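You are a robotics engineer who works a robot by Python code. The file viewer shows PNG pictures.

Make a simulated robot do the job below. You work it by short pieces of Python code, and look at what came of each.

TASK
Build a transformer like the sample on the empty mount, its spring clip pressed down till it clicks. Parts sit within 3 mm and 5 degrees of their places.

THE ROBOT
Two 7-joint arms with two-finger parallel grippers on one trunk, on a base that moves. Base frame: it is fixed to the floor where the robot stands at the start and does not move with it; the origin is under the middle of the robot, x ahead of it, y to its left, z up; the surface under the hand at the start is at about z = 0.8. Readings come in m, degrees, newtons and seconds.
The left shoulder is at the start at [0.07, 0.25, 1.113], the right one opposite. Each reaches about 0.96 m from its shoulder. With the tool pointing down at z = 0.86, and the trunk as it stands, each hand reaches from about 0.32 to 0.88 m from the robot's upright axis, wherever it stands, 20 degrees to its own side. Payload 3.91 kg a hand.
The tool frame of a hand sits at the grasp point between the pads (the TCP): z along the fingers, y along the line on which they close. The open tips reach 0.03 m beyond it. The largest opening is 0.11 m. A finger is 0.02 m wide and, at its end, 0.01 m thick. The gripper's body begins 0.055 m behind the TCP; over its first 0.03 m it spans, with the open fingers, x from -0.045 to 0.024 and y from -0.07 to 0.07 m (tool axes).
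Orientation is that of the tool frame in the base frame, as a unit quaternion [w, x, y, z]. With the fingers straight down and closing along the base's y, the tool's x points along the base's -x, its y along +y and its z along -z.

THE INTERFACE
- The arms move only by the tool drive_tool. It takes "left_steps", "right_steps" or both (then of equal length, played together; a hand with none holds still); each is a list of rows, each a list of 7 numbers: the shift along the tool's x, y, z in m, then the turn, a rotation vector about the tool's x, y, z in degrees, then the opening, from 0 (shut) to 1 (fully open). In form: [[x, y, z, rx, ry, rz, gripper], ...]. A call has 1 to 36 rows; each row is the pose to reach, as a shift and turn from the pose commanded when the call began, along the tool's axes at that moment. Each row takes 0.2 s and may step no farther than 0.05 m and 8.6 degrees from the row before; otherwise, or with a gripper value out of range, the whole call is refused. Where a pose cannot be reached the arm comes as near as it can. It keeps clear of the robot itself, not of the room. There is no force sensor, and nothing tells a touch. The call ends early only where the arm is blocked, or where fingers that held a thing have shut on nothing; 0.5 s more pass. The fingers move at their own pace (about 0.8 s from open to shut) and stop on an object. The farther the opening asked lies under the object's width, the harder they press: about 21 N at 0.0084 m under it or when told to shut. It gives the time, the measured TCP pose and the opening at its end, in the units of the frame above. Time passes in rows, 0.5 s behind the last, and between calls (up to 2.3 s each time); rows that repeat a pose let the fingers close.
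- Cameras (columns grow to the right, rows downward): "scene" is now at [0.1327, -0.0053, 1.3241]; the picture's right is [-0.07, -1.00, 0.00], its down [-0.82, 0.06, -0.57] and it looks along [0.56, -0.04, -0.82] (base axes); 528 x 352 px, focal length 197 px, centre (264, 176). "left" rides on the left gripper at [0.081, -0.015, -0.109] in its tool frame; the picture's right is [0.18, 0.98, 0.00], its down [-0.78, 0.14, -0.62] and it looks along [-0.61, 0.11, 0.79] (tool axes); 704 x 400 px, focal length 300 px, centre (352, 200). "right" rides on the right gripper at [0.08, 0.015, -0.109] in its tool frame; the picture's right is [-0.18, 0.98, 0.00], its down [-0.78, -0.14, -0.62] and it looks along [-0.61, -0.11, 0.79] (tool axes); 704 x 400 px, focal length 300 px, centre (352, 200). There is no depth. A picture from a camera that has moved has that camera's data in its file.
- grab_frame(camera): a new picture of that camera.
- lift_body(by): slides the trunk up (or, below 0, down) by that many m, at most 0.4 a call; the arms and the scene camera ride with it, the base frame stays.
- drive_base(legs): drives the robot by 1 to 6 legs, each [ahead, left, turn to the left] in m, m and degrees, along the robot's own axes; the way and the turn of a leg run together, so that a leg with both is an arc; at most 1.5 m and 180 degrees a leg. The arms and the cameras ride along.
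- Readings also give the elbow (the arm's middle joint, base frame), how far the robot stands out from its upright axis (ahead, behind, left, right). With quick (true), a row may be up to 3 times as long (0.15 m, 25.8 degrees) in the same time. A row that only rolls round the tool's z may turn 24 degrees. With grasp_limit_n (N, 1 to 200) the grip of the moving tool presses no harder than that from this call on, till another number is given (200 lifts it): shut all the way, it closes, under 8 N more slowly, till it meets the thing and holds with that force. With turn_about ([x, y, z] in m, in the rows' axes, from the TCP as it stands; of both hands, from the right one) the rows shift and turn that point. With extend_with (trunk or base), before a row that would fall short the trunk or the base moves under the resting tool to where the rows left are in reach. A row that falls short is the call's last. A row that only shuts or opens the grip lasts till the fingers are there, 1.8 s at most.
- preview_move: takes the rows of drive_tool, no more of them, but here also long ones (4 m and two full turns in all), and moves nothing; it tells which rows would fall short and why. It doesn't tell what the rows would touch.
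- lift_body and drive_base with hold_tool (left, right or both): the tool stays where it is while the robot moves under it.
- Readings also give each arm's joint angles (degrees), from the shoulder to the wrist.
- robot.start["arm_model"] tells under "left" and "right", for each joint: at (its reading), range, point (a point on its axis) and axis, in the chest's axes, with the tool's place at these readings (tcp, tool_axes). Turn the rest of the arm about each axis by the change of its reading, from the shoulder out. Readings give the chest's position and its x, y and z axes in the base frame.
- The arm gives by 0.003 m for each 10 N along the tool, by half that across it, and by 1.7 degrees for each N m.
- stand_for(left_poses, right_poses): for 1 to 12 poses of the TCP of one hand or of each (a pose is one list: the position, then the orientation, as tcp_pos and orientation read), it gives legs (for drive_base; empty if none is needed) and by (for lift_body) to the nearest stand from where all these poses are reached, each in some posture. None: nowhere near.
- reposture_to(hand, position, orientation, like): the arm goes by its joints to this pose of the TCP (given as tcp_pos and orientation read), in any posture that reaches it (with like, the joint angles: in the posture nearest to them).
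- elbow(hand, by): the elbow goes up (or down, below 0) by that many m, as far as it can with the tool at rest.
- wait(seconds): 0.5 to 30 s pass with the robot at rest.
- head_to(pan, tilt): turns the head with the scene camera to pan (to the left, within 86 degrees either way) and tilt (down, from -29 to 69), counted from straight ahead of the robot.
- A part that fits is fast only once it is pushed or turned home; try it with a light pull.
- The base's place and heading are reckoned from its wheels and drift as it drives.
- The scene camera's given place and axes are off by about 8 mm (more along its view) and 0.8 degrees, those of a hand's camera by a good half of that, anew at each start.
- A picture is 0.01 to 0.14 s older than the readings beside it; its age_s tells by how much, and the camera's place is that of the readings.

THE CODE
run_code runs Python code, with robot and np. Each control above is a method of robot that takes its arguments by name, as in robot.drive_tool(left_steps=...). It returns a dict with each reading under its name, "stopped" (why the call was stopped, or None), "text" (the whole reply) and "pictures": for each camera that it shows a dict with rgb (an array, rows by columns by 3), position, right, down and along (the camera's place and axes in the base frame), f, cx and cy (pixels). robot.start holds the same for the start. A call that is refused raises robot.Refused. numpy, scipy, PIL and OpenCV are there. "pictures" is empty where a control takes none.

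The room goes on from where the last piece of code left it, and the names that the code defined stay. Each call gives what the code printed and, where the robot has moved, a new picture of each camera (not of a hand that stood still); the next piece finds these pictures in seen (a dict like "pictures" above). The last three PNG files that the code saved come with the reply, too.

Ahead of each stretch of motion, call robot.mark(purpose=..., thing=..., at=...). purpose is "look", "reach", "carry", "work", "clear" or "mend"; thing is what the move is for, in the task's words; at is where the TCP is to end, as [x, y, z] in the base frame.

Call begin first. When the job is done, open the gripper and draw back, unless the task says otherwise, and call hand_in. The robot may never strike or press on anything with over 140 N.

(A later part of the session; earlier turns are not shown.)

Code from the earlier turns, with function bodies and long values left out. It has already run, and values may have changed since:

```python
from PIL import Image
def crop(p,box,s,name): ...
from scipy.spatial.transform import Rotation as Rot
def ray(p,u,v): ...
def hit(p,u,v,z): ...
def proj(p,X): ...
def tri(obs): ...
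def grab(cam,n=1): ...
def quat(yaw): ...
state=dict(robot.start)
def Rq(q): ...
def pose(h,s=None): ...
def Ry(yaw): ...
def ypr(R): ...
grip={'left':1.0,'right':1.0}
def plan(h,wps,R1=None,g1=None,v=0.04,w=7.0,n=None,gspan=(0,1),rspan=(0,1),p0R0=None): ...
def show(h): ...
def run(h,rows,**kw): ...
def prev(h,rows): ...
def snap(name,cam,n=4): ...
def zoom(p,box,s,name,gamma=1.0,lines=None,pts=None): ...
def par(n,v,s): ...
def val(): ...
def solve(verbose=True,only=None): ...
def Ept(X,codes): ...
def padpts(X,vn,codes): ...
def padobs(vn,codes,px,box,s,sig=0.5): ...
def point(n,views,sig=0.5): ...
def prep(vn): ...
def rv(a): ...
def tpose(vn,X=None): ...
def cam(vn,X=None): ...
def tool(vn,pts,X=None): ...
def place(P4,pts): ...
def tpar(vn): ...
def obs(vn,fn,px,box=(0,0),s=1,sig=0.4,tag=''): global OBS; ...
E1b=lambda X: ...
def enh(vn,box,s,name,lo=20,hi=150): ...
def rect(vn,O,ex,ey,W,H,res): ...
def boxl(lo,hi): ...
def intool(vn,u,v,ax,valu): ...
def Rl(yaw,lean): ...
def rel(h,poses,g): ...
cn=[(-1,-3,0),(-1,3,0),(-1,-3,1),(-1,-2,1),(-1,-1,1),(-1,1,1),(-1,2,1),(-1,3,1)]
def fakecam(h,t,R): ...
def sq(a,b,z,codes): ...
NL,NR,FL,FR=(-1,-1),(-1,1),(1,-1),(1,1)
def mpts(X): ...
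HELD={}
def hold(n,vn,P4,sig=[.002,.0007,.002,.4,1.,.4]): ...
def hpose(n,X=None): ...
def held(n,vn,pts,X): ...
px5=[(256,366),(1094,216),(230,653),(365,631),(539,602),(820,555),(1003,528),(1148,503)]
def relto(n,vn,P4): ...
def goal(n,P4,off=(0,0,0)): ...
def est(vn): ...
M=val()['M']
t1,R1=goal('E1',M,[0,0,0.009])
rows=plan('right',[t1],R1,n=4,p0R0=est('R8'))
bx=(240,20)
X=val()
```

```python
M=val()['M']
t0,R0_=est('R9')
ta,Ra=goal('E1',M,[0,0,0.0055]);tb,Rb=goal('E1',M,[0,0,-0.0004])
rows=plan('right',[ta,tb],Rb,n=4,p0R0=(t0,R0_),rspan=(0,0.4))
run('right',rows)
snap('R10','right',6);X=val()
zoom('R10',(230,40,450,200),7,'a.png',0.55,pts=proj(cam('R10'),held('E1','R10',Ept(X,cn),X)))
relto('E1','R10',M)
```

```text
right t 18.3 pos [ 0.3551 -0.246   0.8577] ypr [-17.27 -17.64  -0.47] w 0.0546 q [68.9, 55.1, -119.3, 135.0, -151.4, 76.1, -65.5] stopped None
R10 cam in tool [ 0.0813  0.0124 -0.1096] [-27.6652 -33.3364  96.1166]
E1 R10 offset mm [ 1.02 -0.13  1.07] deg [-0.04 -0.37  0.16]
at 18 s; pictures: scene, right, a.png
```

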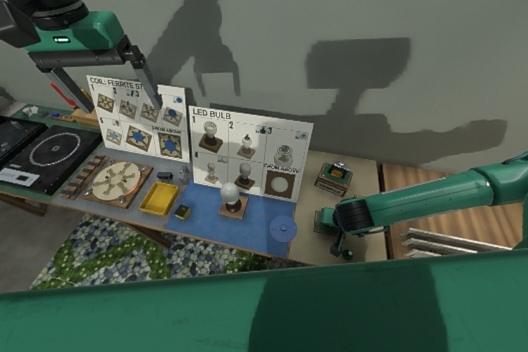

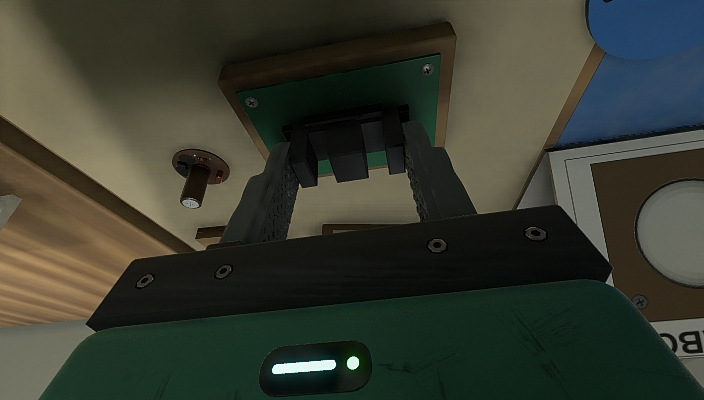

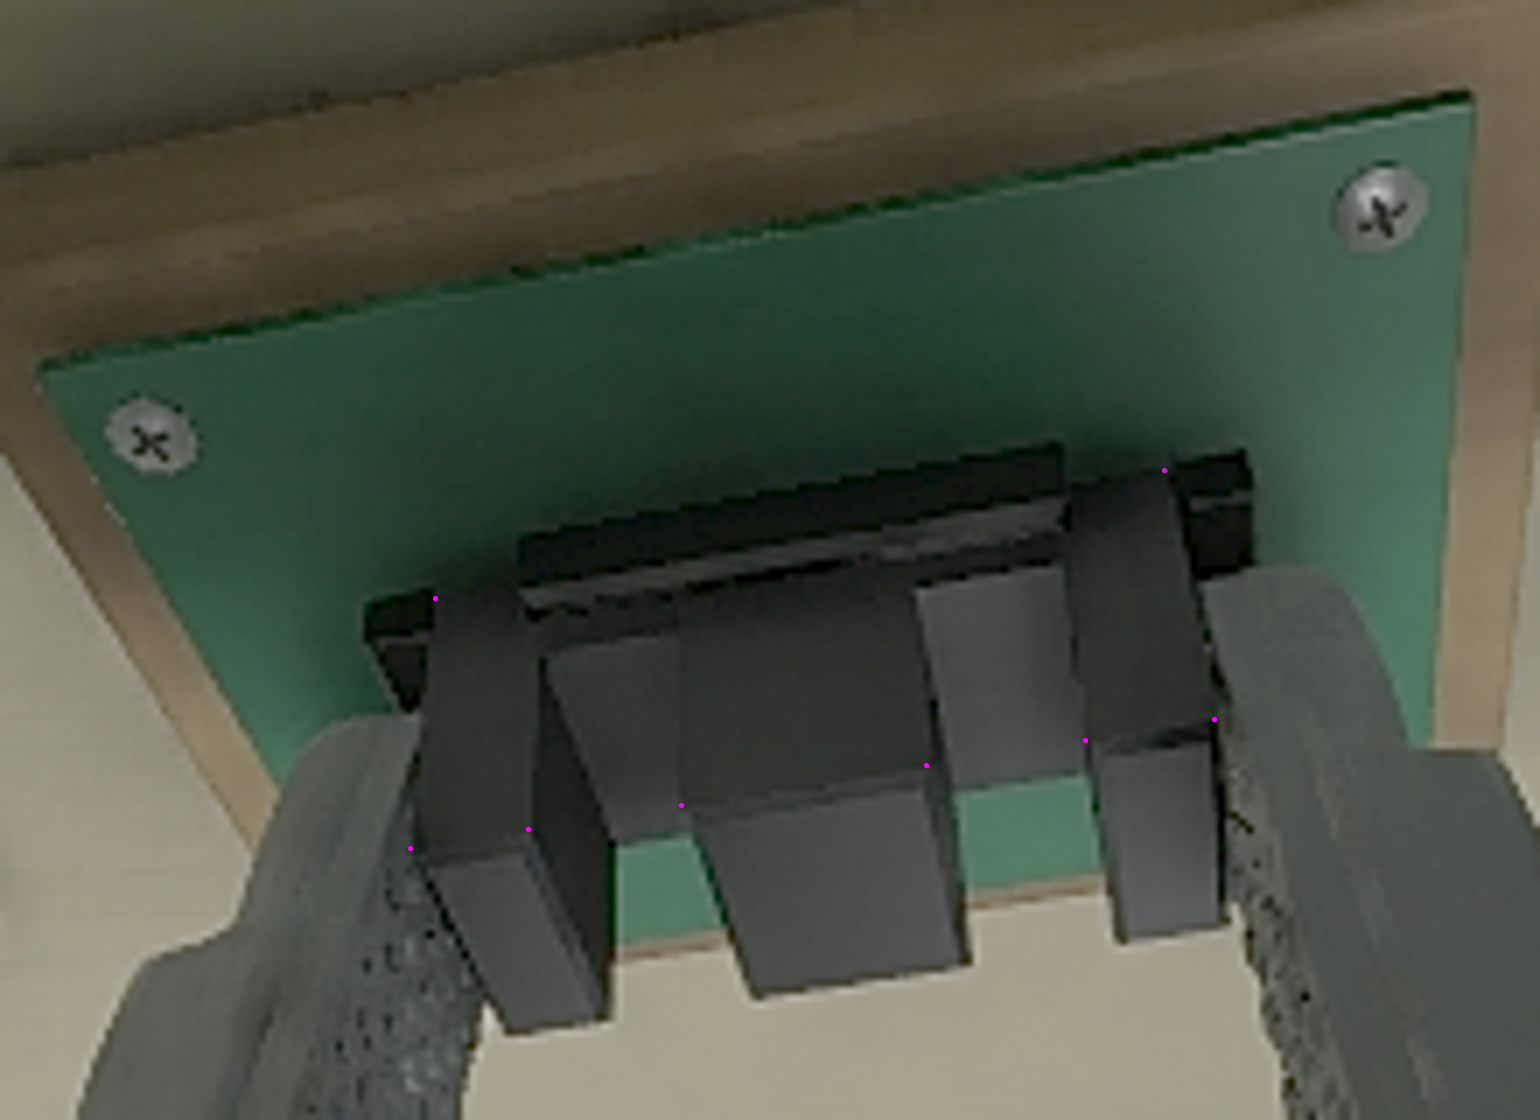

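```python
bx=(230,40)
obs('R10',lambda X:place(X['M'],sq(*X['scr'],[NL,NR])+sq(*X['pcb'],0,[NL,NR])),[(151,437),(1381,210),(38,374),(1477,103)],bx,7,tag='ms')
obs('R10',lambda X:place(X['M'],np.array(mpts(X))[[0,1,4,7,8,10]]),[(517,538),(1061,440),(365,607),(1246,449),(362,643),(1256,490)],bx,7,tag='md')
obs('R10',lambda X:X['p_led'][None],[(189.7,202.6)],sig=0.7,tag='led')
solve(False);X=val();M=X['M'];relto('E1','R10',M)
tests=place(M,[[0,0,0],[0,0,0.054],[0,0,0.12],[0,-0.03,0],[-0.034,-0.048,0]])
for pos,yaw,lean in [([0.34,-0.43,0.93],30,25),([0.34,-0.43,0.93],35,30),([0.35,-0.43,0.94],40,30),([0.35,-0.43,0.94],35,38),([0.36,-0.43,0.94],40,38)]:
    c=fakecam('right',np.array(pos),Rl(yaw,lean)); print(pos,yaw,lean,'cam in mount',rv([0,0,M[3]]).T@(c['position']-M[:3]),proj(c,tests).round(0).tolist())
    prev('right',rel('right',[([0.35,-0.27,0.90],Rl(-15,17)),(pos,Rl(yaw,lean))],0.64))
print([hit(cam('S1'),u,v,0.8) for u,v in[(437,215),(441,240)]])
print(tri([(cam('S1'),452,206),(cam('S5'),412,228)]))
```

```text
E1 R10 offset mm [ 0.59 -0.36  0.28] deg [-0.03 -0.35  0.19]
[0.34, -0.43, 0.93] 30 25 cam in mount [-0.0581 -0.2572  0.1785] [[524.0, 115.0], [546.0, 166.0], [581.0, 243.0], [507.0, 101.0], [540.0, 61.0]]
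2 every row is in reach
[0.34, -0.43, 0.93] 35 30 cam in mount [-0.0541 -0.2689  0.1679] [[508.0, 110.0], [526.0, 161.0], [553.0, 237.0], [494.0, 96.0], [530.0, 60.0]]
2 every row is in reach
[0.35, -0.43, 0.94] 40 30 cam in mount [-0.0364 -0.2732  0.1779] [[499.0, 105.0], [515.0, 154.0], [540.0, 226.0], [488.0, 89.0], [525.0, 54.0]]
2 every row is in reach
[0.35, -0.43, 0.94] 35 38 cam in mount [-0.0484 -0.271   0.16  ] [[517.0, 67.0], [533.0, 123.0], [555.0, 200.0], [504.0, 51.0], [546.0, 10.0]]
2 every row is in reach
[0.36, -0.43, 0.94] 40 38 cam in mount [-0.0303 -0.2756  0.16  ] [[510.0, 71.0], [526.0, 126.0], [547.0, 202.0], [501.0, 54.0], [545.0, 15.0]]
2 every row is in reach
[array([ 0.3117, -0.4938,  0.8   ]), array([ 0.2449, -0.466 ,  0.8   ])]
(array([ 0.3162, -0.5   ,  0.8484]), [array([-0.2, -0.2]), array([0.1, 0.1])])
at 18 s; pictures: scene
```

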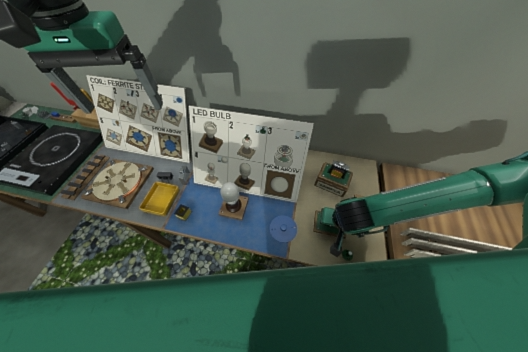

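```python
park=[0.352,-0.42,0.93]
robot.mark(purpose='clear',thing='lower E core',at=park)
p0,_=pose('right'); grip['right']=0.62
rows=plan('right',[p0+[-0.001,-0.001,0.022],p0+[-0.002,-0.03,0.05],park],Rl(35,35),rspan=(0.15,1),v=0.035)
rows=np.vstack([[0,0,0,0,0,0,0.62],rows]);print(rows)
r=prev('right',rows)
assert 'every row' in r['text']
run('right',rows)
snap('R11','right',6);zoom('R11',(450,20,620,150),8,'a.png',0.65)
```

```text
[[  0.       0.       0.       0.       0.       0.       0.62  ]
 [ -0.0031  -0.0005  -0.011   -0.      -0.      -0.       0.62  ]
 [ -0.0069  -0.0019  -0.0235  -0.      -0.      -0.       0.62  ]
 [ -0.0137  -0.0121  -0.0363  -1.481   -1.0208  -2.9355   0.62  ]
 [ -0.0216  -0.0291  -0.0451  -4.0784  -2.811   -8.0838   0.62  ]
 [ -0.028   -0.0457  -0.0489  -6.8694  -4.7346 -13.6159   0.62  ]
 [ -0.0346  -0.0638  -0.0519  -9.7571  -6.725  -19.3398   0.62  ]
 [ -0.0414  -0.083   -0.0541 -12.6449  -8.7153 -25.0637   0.62  ]
 [ -0.048   -0.1026  -0.0553 -15.4359 -10.639  -30.5958   0.62  ]
 [ -0.0543  -0.1218  -0.0555 -18.0333 -12.4292 -35.7441   0.62  ]
 [ -0.0599  -0.1398  -0.0549 -20.3403 -14.0192 -40.3168   0.62  ]
 [ -0.0647  -0.1554  -0.0539 -22.2601 -15.3424 -44.1221   0.62  ]
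 [ -0.0683  -0.1675  -0.0528 -23.6959 -16.3321 -46.9681   0.62  ]]
13 every row is in reach
right t 21.8 pos [ 0.3507 -0.4214  0.9301] ypr [ 34.32 -34.63   0.15] w 0.0687 q [55.4, 101.8, -99.9, 130.9, -122.5, 18.8, -172.1] stopped None
R11 cam in tool [ 0.0819  0.0151 -0.1094] [-27.6458 -33.0759  96.1999]
at 22 s; pictures: scene, right, a.png
```

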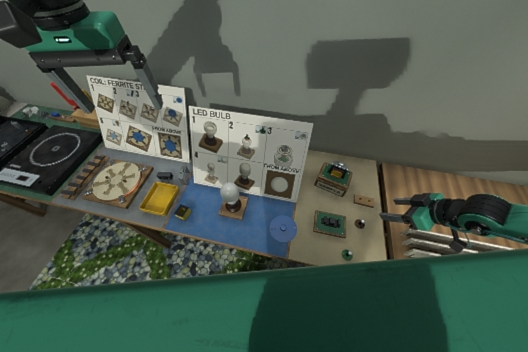

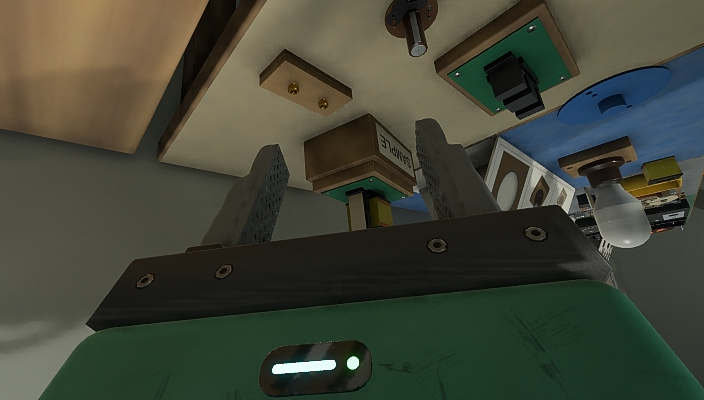

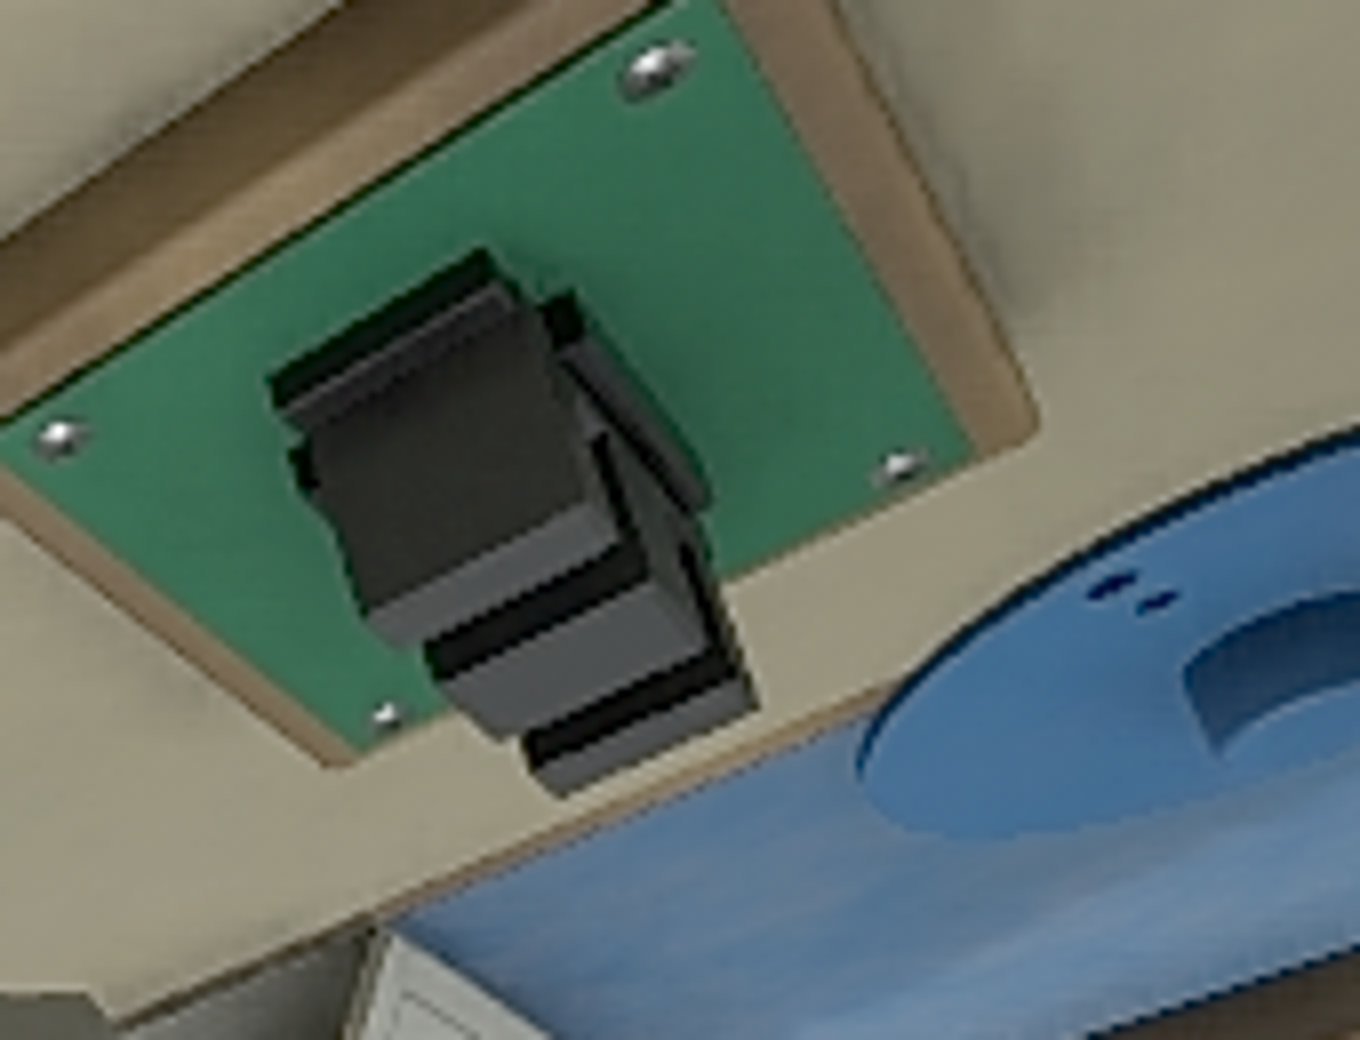

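```python
bx=(450,20)
obs('R11',lambda X:place(X['M'],sq(*X['scr'],[NL,NR,FL,FR])+sq(*X['pcb'],0,[NR,FR])),[(656,70),(902,466),(64,438),(387,714),(978,456),(360,755)],bx,8,tag='ms')
def mp2(X):
    ri,ro,rl,si,so,sl,h=X['Md']; return [[-sl,-so,0],[sl,-so,0],[-ro,-rl,0]]
obs('R11',lambda X:place(X['M'],mp2(X)),[(483,246),(263,380),(574,288)],bx,8,tag='md')
obs('R11',lambda X:X['p_led'][None],[(418.3,50.5)],sig=0.8,tag='led')
zoom('L0',(200,100,500,250),5,'a.png',0.8)
A=zoom('L0',(365,15,430,85),11,'b.png',0.7);B_=zoom('L1',(360,3,410,53),15,'b.png',0.7)
im=Image.new('RGB',(1500,780));im.paste(A,(0,0));im.paste(B_,(750,0));im.save('b.png')
zoom('L1',(355,100,435,145),16,'c.png',0.8)
```

```text
at 22 s; pictures: a.png, b.png, c.png
```

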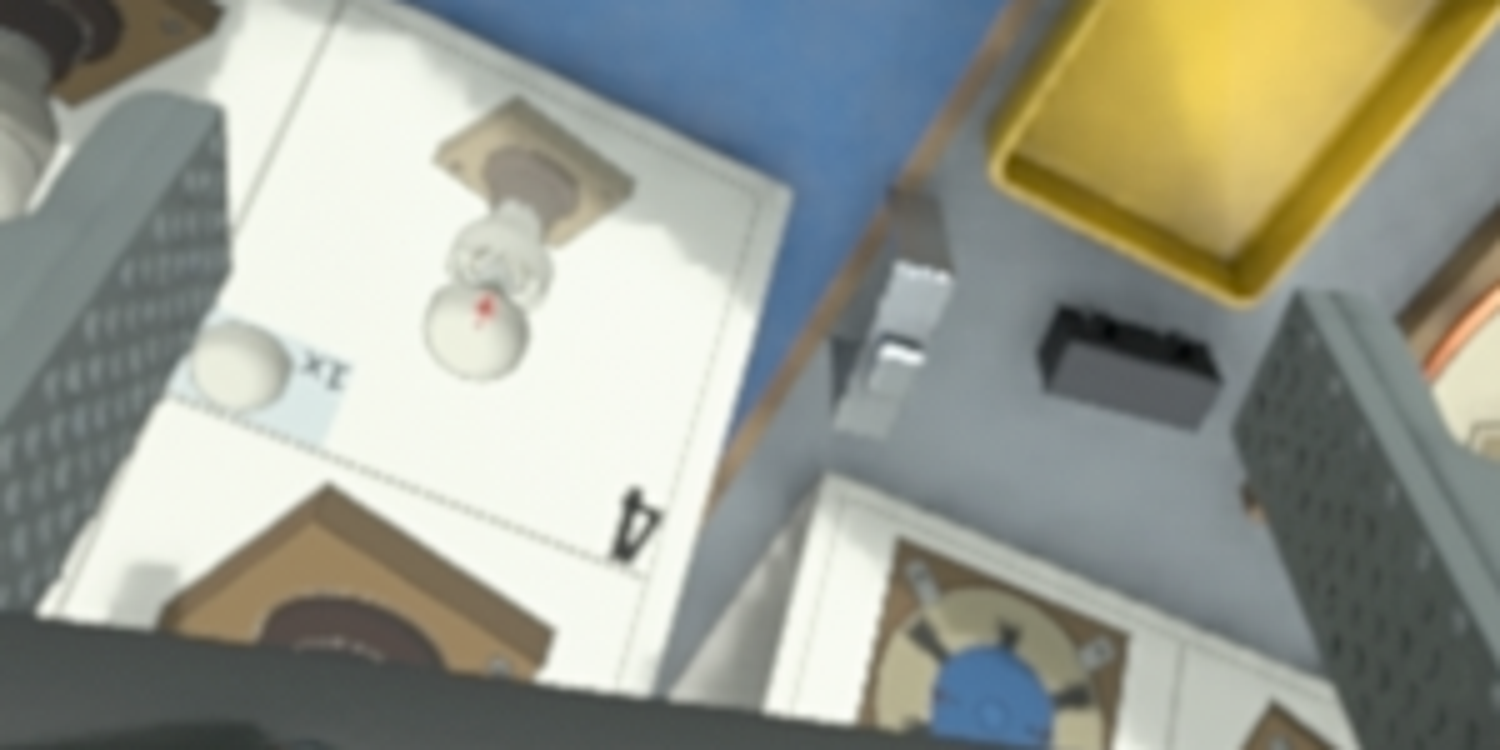

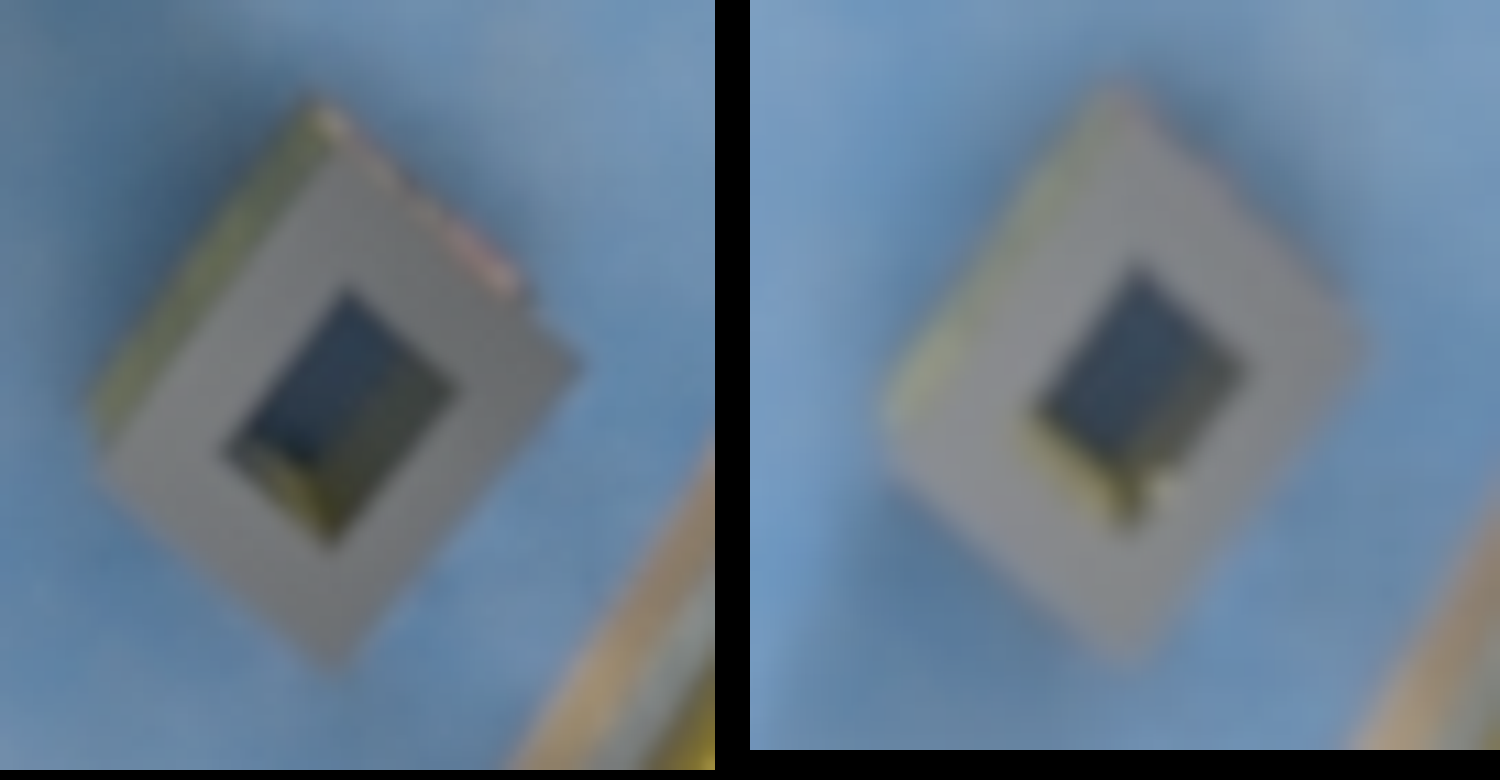

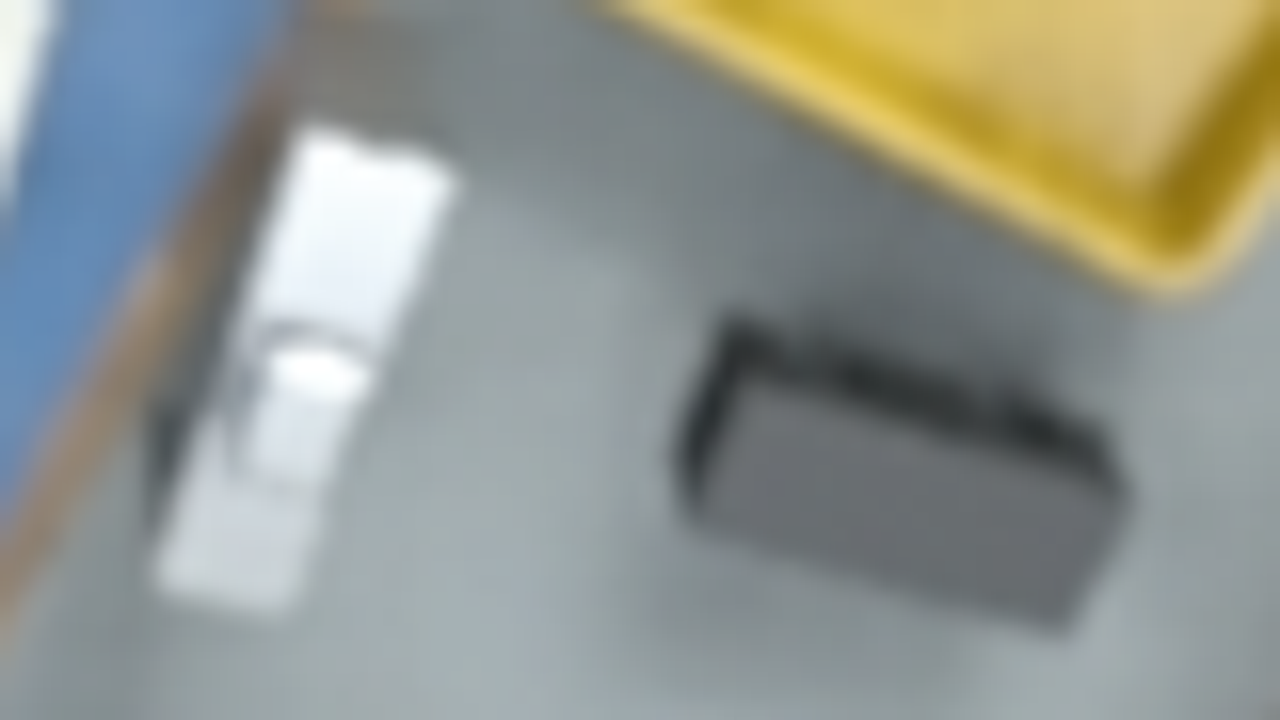

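```python
padobs('L0',[(1,-1),(-1,-1),(1,1),(-1,1)],[(224,110),(233,268),(1298,288),(1231,432)],(200,100),5,0.6)
par('B',[.44,.275,.8005,-26.7],[.02,.02,.001,10]); par('hole',[.0115,.0095],.003)
par('E2',[.61,.378,.8005,-7.5],[.02,.02,.001,10]); par('C',[.594,.291,.852,-95],[.02,.02,.01,10])
Q4=[NL,NR,FR,FL]
def btop(X,c=Q4): return sq(X['Bd'][0],X['Bd'][1],X['Bd'][3]-X['Bd'][2],c)
def bbot(X,c=Q4): return sq(X['Bd'][0],X['Bd'][1],0,c)
def bhole(X,c=Q4): return sq(*X['hole'],X['Bd'][3]-X['Bd'][2],c)
def e2top(X,c=Q4): return sq(X['Ed'][1]/2,X['Ed'][0]/2,X['Ht'][0]/2,c)
def ctop(X,c=Q4): return sq(X['Cd'][0],X['Cd'][1],0,c)
obs('L0',lambda X:place(X['B'],btop(X)+bhole(X)),[(342,150),(592,365),(335,690),(98,470),(348,283),(470,390),(333,558),(213,450)],(365,15),11,0.5,tag='B')
obs('L1',lambda X:place(X['B'],btop(X)[1:]+bhole(X)),np.array([(1382,340),(1128,680),(888,452),(1140,250),(1258,368),(1130,545),(1012,425)])-[750,0],(360,3),15,0.5,tag='B')
obs('L0',lambda X:place(X['E2'],e2top(X)),[(645,480),(948,565),(893,665),(590,583)],(350,120),10,0.5,tag='E2')
obs('L1',lambda X:place(X['E2'],e2top(X)),[(748,370),(1140,490),(1070,640),(688,525)],(355,100),16,0.5,tag='E2')
obs('L0',lambda X:place(X['C'],ctop(X)),[(408,352),(272,678),(166,657),(292,320)],(350,120),10,0.6,tag='C')
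obs('L1',lambda X:place(X['C'],ctop(X)),[(462,172),(292,622),(152,590),(302,125)],(355,100),16,0.6,tag='C')
obs('S0',lambda X:np.vstack([place(X['B'],[[0,0,.0357]]),place(X['E2'],[[0,0,.027]])]),[(489,458),(380,213)],(80,110),6,0.6,tag='parts')
solve()
X=val();B=X['B'];M=X['M']
print('bulb',tri([(cam('L0'),215,48),(cam('L1'),262,21.5),(cam('S0'),219.7,161.3),(cam('R11'),624,226)]))
prev('left',rel('left',[(B[:3]+[0,0,.11],Ry(B[3])),(B[:3]+[0,0,.052],Ry(B[3])),([0.37,0.2,0.97],Ry(-24)),([0.33,0.08,0.99],Ry(-22)),([0.34,-0.1,0.97],Ry(-20)),(M[:3]+[0,0,.11],Ry(M[3])),(M[:3]+[0,0,.06],Ry(M[3]))],0.5))
```

```text
c_right [ 0.0027  0.0047  0.0014 -0.3544 -0.0076  0.0659] +- [0.0003 0.0008 0.0009 0.1124 0.1032 0.0775]
c_left [ 0.0005  0.0018  0.0001 -0.1927 -0.2524 -0.2207] +- [0.0008 0.001  0.001  0.238  0.2596 0.1622]
c_scene [-0.0012  0.002  -0.     -0.7682 -0.6774  0.2514] +- [0.0031 0.0037 0.0023 0.3527 0.2582 0.1693]
f_right [1.0003] +- [0.0018]
f_left [1.] +- [0.002]
f_scene [1.] +- [0.002]
Ed [0.0551 0.0208 0.0251 0.0168 0.0084] +- [0.0002 0.0001 0.0002 0.0001 0.0001]
E1 [  0.5468  -0.4434   0.8011 -48.4855] +- [0.0005 0.0006 0.0011 0.1856]
pad [0.0095 0.0294 0.0008] +- [0.0001 0.0012 0.0002]
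p_tabc [ 0.6328 -0.5288  0.8005] +- [0.001  0.0021 0.002 ]
E1b [  0.6075  -0.4653 -59.2662] +- [0.0005 0.0007 0.2619]
SM [  0.5337  -0.3016   0.8667 -32.2323] +- [0.0005 0.0004 0.001  0.155 ]
scr [0.0279 0.042  0.0001] +- [0.0001 0.0001 0.0002]
Cd [0.009  0.0299 0.0568 0.0065 0.0086 0.0672] +- [0.0001 0.0001 0.0003 0.0003 0.0002 0.0004]
Bd [0.021  0.0184 0.0093 0.045 ] +- [0.0002 0.0001 0.0005 0.0004]
Ht [0.0539] +- [0.0004]
M [  0.3611  -0.2489   0.817  -17.1783] +- [0.0005 0.0004 0.0009 0.1282]
pcb [0.0339 0.0476] +- [0.0001 0.0002]
Md [0.0112 0.014  0.0201 0.028  0.0331 0.0104 0.0045] +- [0.0003 0.0001 0.0001 0.0001 0.0001 0.0001 0.0002]
h_E1 [-0.0001  0.0006  0.0002  0.3536  0.3459  0.3093] +- [0.0006 0.0002 0.0009 0.1857 0.4421 0.2159]
p_led [ 0.3536 -0.3574  0.8312] +- [0.0006 0.0006 0.001 ]
B [  0.4428   0.2785   0.8001 -27.1422] +- [0.0015 0.0014 0.001  0.5204]
hole [0.0109 0.0091] +- [0.0002 0.0003]
E2 [ 0.6147  0.3793  0.8005 -6.956 ] +- [0.002  0.002  0.001  0.7126]
C [  0.6005   0.2929   0.8546 -95.4686] +- [0.0023 0.0018 0.0036 0.7271]
[('R0', 'E1', 0.3), ('R1', 'E1', 0.27), ('R1', 'pad', 0.87), ('R0', 'tabc', 0.15), ('R1', 'tabc', 0.54), ('S0', 'tabc', 0.13), ('R2', 'E1', 0.31), ('R2', 'pad', 0.61), ('R3', 'E1', 0.22), ('R3', 'pad', 0.23), ('R4', 'E1', 0.14), ('R4', 'pad', 0.33), ('R4', 'tabc', 0.4), ('R0', 'ss', 0.27), ('R1', 'ss', 0.22), ('S0', 'ss', 0.11), ('R7', 'ss', 0.69), ('R7', 'clip', 0.41), ('R0', 'clip', 0.71), ('R1', 'clip', 0.41), ('R7', 'knob', 0.34), ('R0', 'knob', 0.33), ('R7', 'bob', 0.3), ('R1', 'bob', 0.27), ('R7', 'core', 0.35), ('R8', 'ms', 0.36), ('S0', 'ms', 0.19), ('R1', 'pcb', 0.33), ('R8', 'md', 0.27), ('R7', 'md', 0.28), ('R8', 'held', 0.19), ('R5', 'held', 0.21), ('R5', 'tabc', 0.17), ('R9', 'ms', 0.19), ('R9', 'md', 0.12), ('R9',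 'held', 0.19), ('R8', 'led', 0.22), ('R9', 'led', 0.28), ('S0', 'led', 0.41), ('R10', 'ms', 0.34), ('R10', 'md', 0.25), ('R10', 'led', 0.33), ('R11', 'ms', 0.21), ('R11', 'md', 0.29), ('R11', 'led', 0.57), ('L0', 'pad', 0.42), ('L0', 'B', 0.43), ('L1', 'B', 0.23), ('L0', 'E2', 0.23), ('L1', 'E2', 0.26), ('L0', 'C', 0.32), ('L1', 'C', 0.41), ('S0', 'parts', 0.27)]
bulb (array([0.4538, 0.0942, 0.9213]), [array([0.9, 0.6]), array([-1.5,  0.4]), array([-0.3, -0.4]), array([ 1.4, -1.1])])
7 every row is in reach
at 22 s; pictures: scene
```

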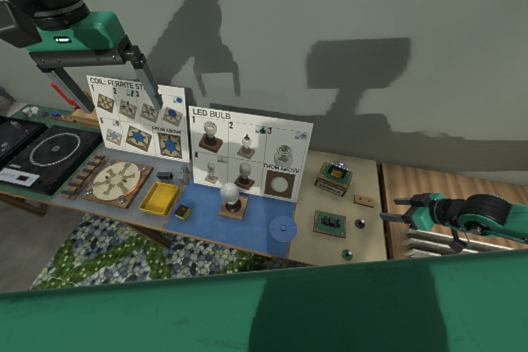

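```python
robot.mark(purpose='reach',thing='bobbin',at=(B[:3]+[0,0,.052]).round(4).tolist())
rows=plan('left',[B[:3]+[0.001,-0.008,0.2],B[:3]+[0,0,.085]],Ry(B[3]),g1=0.5,v=0.045)
r=prev('left',rows); assert 'every row' in r['text']
run('left',rows)
snap('L2','left',6);X=val()
zoom('L2',(270,60,440,200),8,'a.png',0.8,pts=proj(cam('L2'),place(X['B'],btop(X)+bhole(X)+bbot(X,[NL,NR]))))
```

```text
12 every row is in reach
left t 25.3 pos [0.4401 0.2788 0.8863] ypr [-26.96   0.03   0.11] w 0.0551 q [65.7, 60.2, -96.1, 119.6, 65.0, -73.1, 37.0] stopped None
L2 cam in tool [ 0.08   -0.0143 -0.1086] [-31.5629 -26.3393  76.6879]
at 25 s; pictures: scene, left, a.png
```

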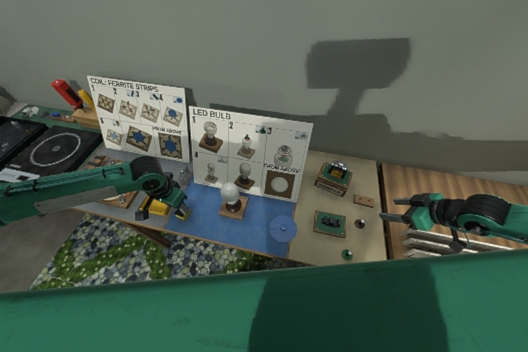

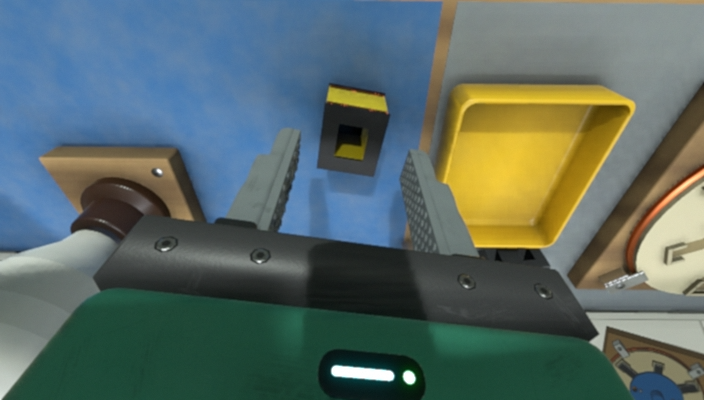

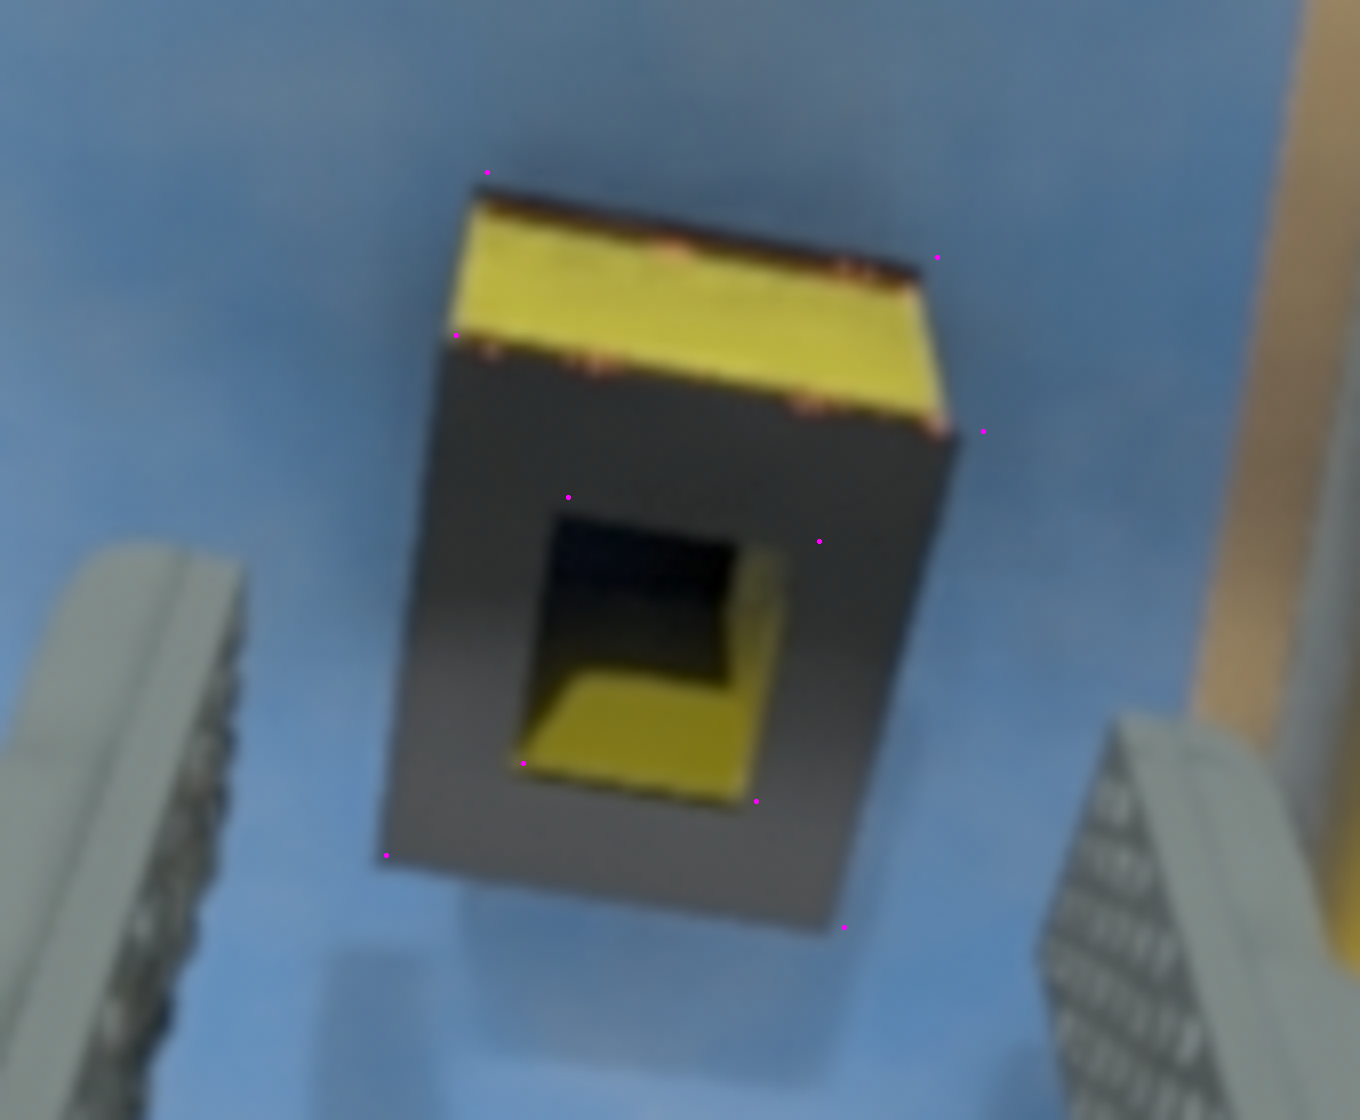

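```python
bx=(270,60)
obs('L2',lambda X:place(X['B'],btop(X)+bhole(X)+bbot(X,[NL,NR])),[(443,345),(962,440),(831,936),(375,864),(555,512),(797,552),(743,812),(513,775),(474,183),(922,267)],bx,8,tag='B')
padobs('L2',[(1,-1),(1,1),(-1,1)],[(246,562),(1116,712),(1035,955)],bx,8,0.6)
solve(False);X=val();B=X['B'];print(B,X['Bd'],X['hole'],X['c_left'],X['v_L2'])
t0,R0_=est('L2');tg=B[:3]+[0,0,.0515];print(tg-t0);assert np.abs((tg-t0)[:2]).max()<0.006
rows=plan('left',[t0+(tg-t0)*[.85,.85,.5],tg],Ry(B[3]),n=3,p0R0=(t0,R0_))
rows=np.vstack([rows,rows[-1],np.r_[rows[-1,:6],0.2]])
run('left',rows,grasp_limit_n=15)
snap('L3','left',6)
zoom('L3',(270,80,440,220),8,'a.png',0.8,pts=proj(cam('L3'),place(X['B'],btop(X)+bhole(X)+bbot(X,[NL,NR]))))
```

```text
[  0.4431   0.2774   0.8001 -26.9384] [0.021  0.0183 0.0094 0.045 ] [0.0109 0.0089] [ 0.0011  0.0017  0.0002 -0.2048 -0.4099 -0.306 ] [-0.0002  0.0002  0.     -0.0081  0.0086  0.0063]
[ 0.0027 -0.0017 -0.0342]
left t 27.8 pos [0.4437 0.2775 0.8515] ypr [-26.82  -0.41  -0.25] w 0.0365 q [62.5, 58.2, -96.7, 116.0, 62.3, -69.9, 36.7] stopped None
L3 cam in tool [ 0.0806 -0.0157 -0.1097] [-31.4606 -26.3361  76.767 ]
at 28 s; pictures: scene, left, a.png
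```

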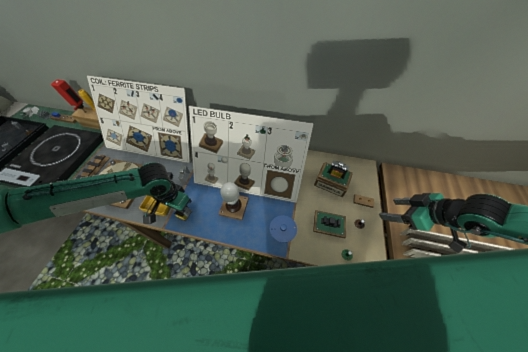

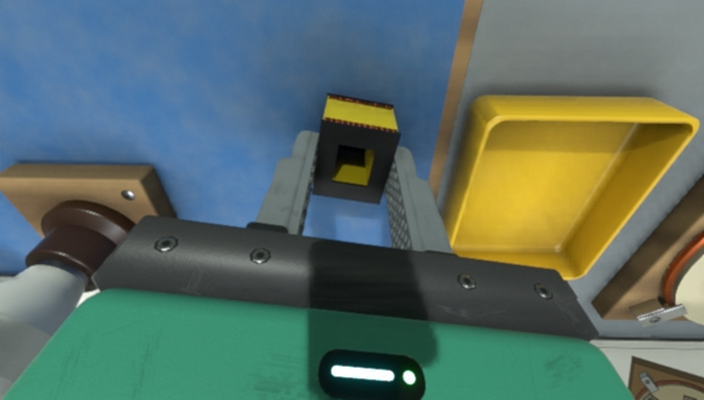

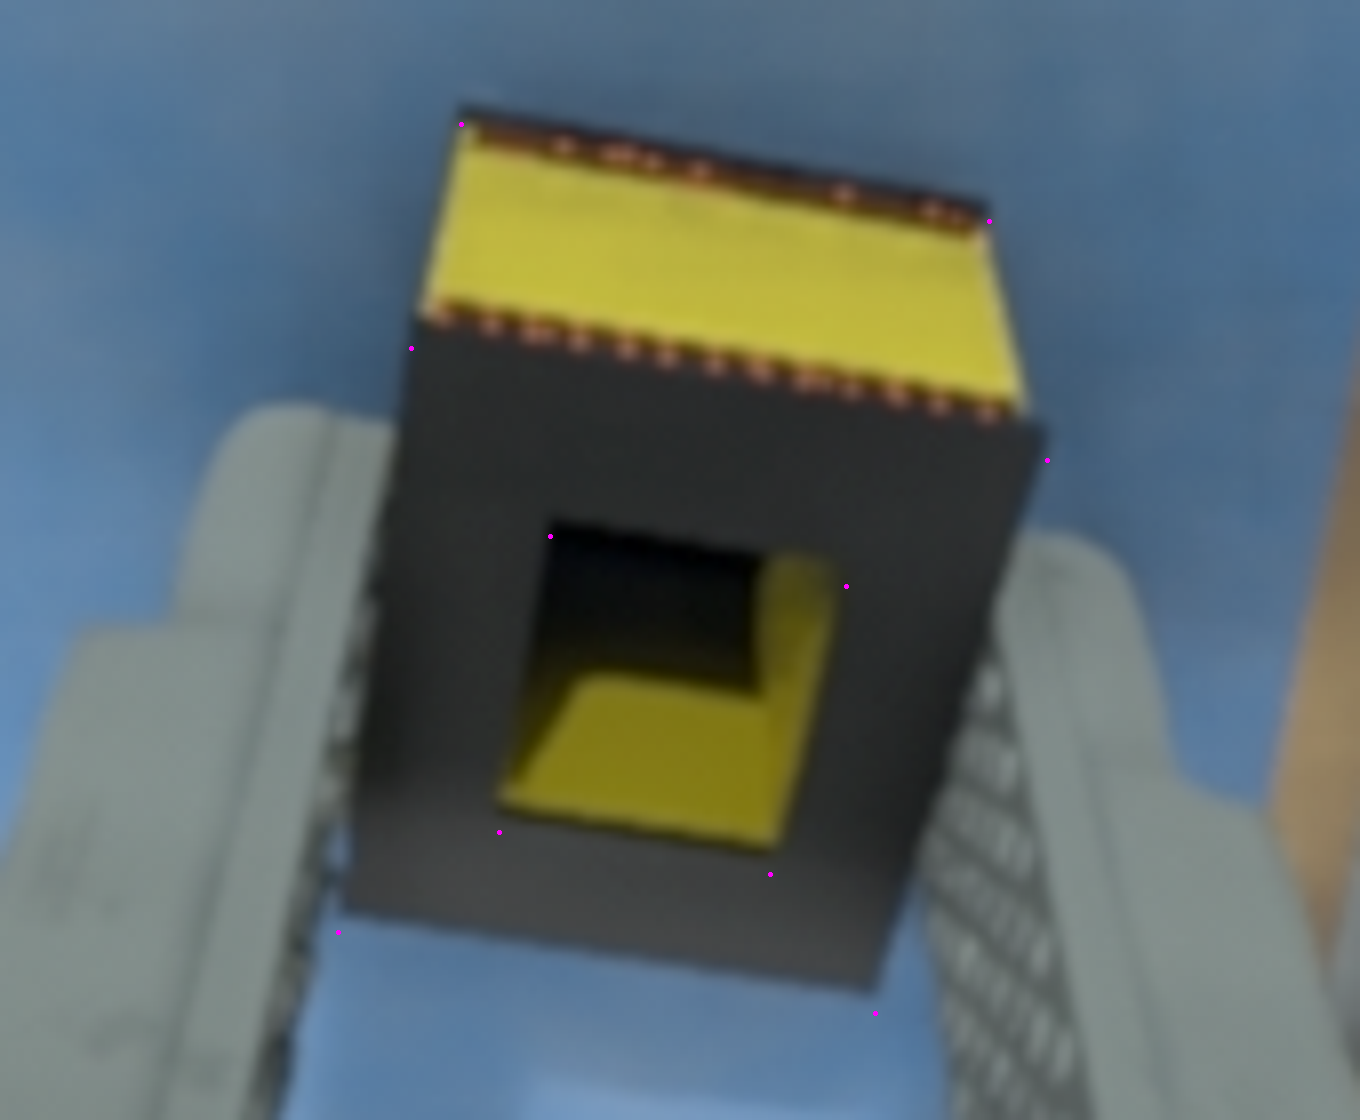

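```python
hold('B','L3',B,[.002,.001,.002,.6,.8,.5])
pxB=[(415,322),(1049,430),(877,996),(342,914),(551,518),(846,563),(775,857),(497,806),(460,101),(990,201)]
bp=lambda X:btop(X)+bhole(X)+bbot(X,[NL,NR])
obs('L3',lambda X:held('B','L3',bp(X),X),pxB,(270,80),8,tag='held')
solve(False,only=['h_B','v_L3']);print(val()['h_B'])
M=val()['M']
tB,RB=goal('B',M,[0,0,0.009]);t1,R1=goal('B',M,[0,0,0.05])
robot.mark(purpose='carry',thing='bobbin',at=tB.round(4).tolist())
p0,_=pose('left')
rows=plan('left',[p0+[-0.008,-0.008,0.04],[0.385,0.19,0.94],[0.352,0.09,0.955],[0.352,-0.12,0.955],t1+[0,0.015,0.018],t1],R1,v=0.045,rspan=(0.05,0.9))
r=prev('left',rows); assert 'every row' in r['text']
run('left',rows); print(state['left_elbow'])
snap('L4','left',6);snap('R12','right',6);X=val()
zoom('L4',(260,20,470,210),6,'a.png',0.7,pts=np.vstack([proj(cam('L4'),held('B','L4',bp(X),X)),proj(cam('L4'),place(M,mpts(X)+sq(*X['scr'],Q4)))]))
zoom('R12',(450,20,620,190),7,'b.png',0.65,pts=np.vstack([proj(cam('R11'),held('B','L4',btop(X)+bbot(X),X)),proj(cam('R11'),place(M,mp2(X)+sq(*X['scr'],Q4)))]))
```

```text
[-0.0013 -0.0002 -0.0004 -0.082  -0.1169  0.065 ]
17 every row is in reach
left t 31.8 pos [ 0.3611 -0.2504  0.9158] ypr [-17.49  -0.34   0.05] w 0.0365 q [62.8, -16.0, -93.7, 83.7, 63.2, -90.9, 82.6] stopped None
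[0.4044, 0.1202, 1.1094]
L4 cam in tool [ 0.0788 -0.0139 -0.1098] [-31.2806 -26.3985  76.7405]
R12 cam in tool [ 0.082   0.0152 -0.1094] [-27.6076 -33.1014  96.2166]
at 32 s; pictures: scene, left, a.png, b.png
```

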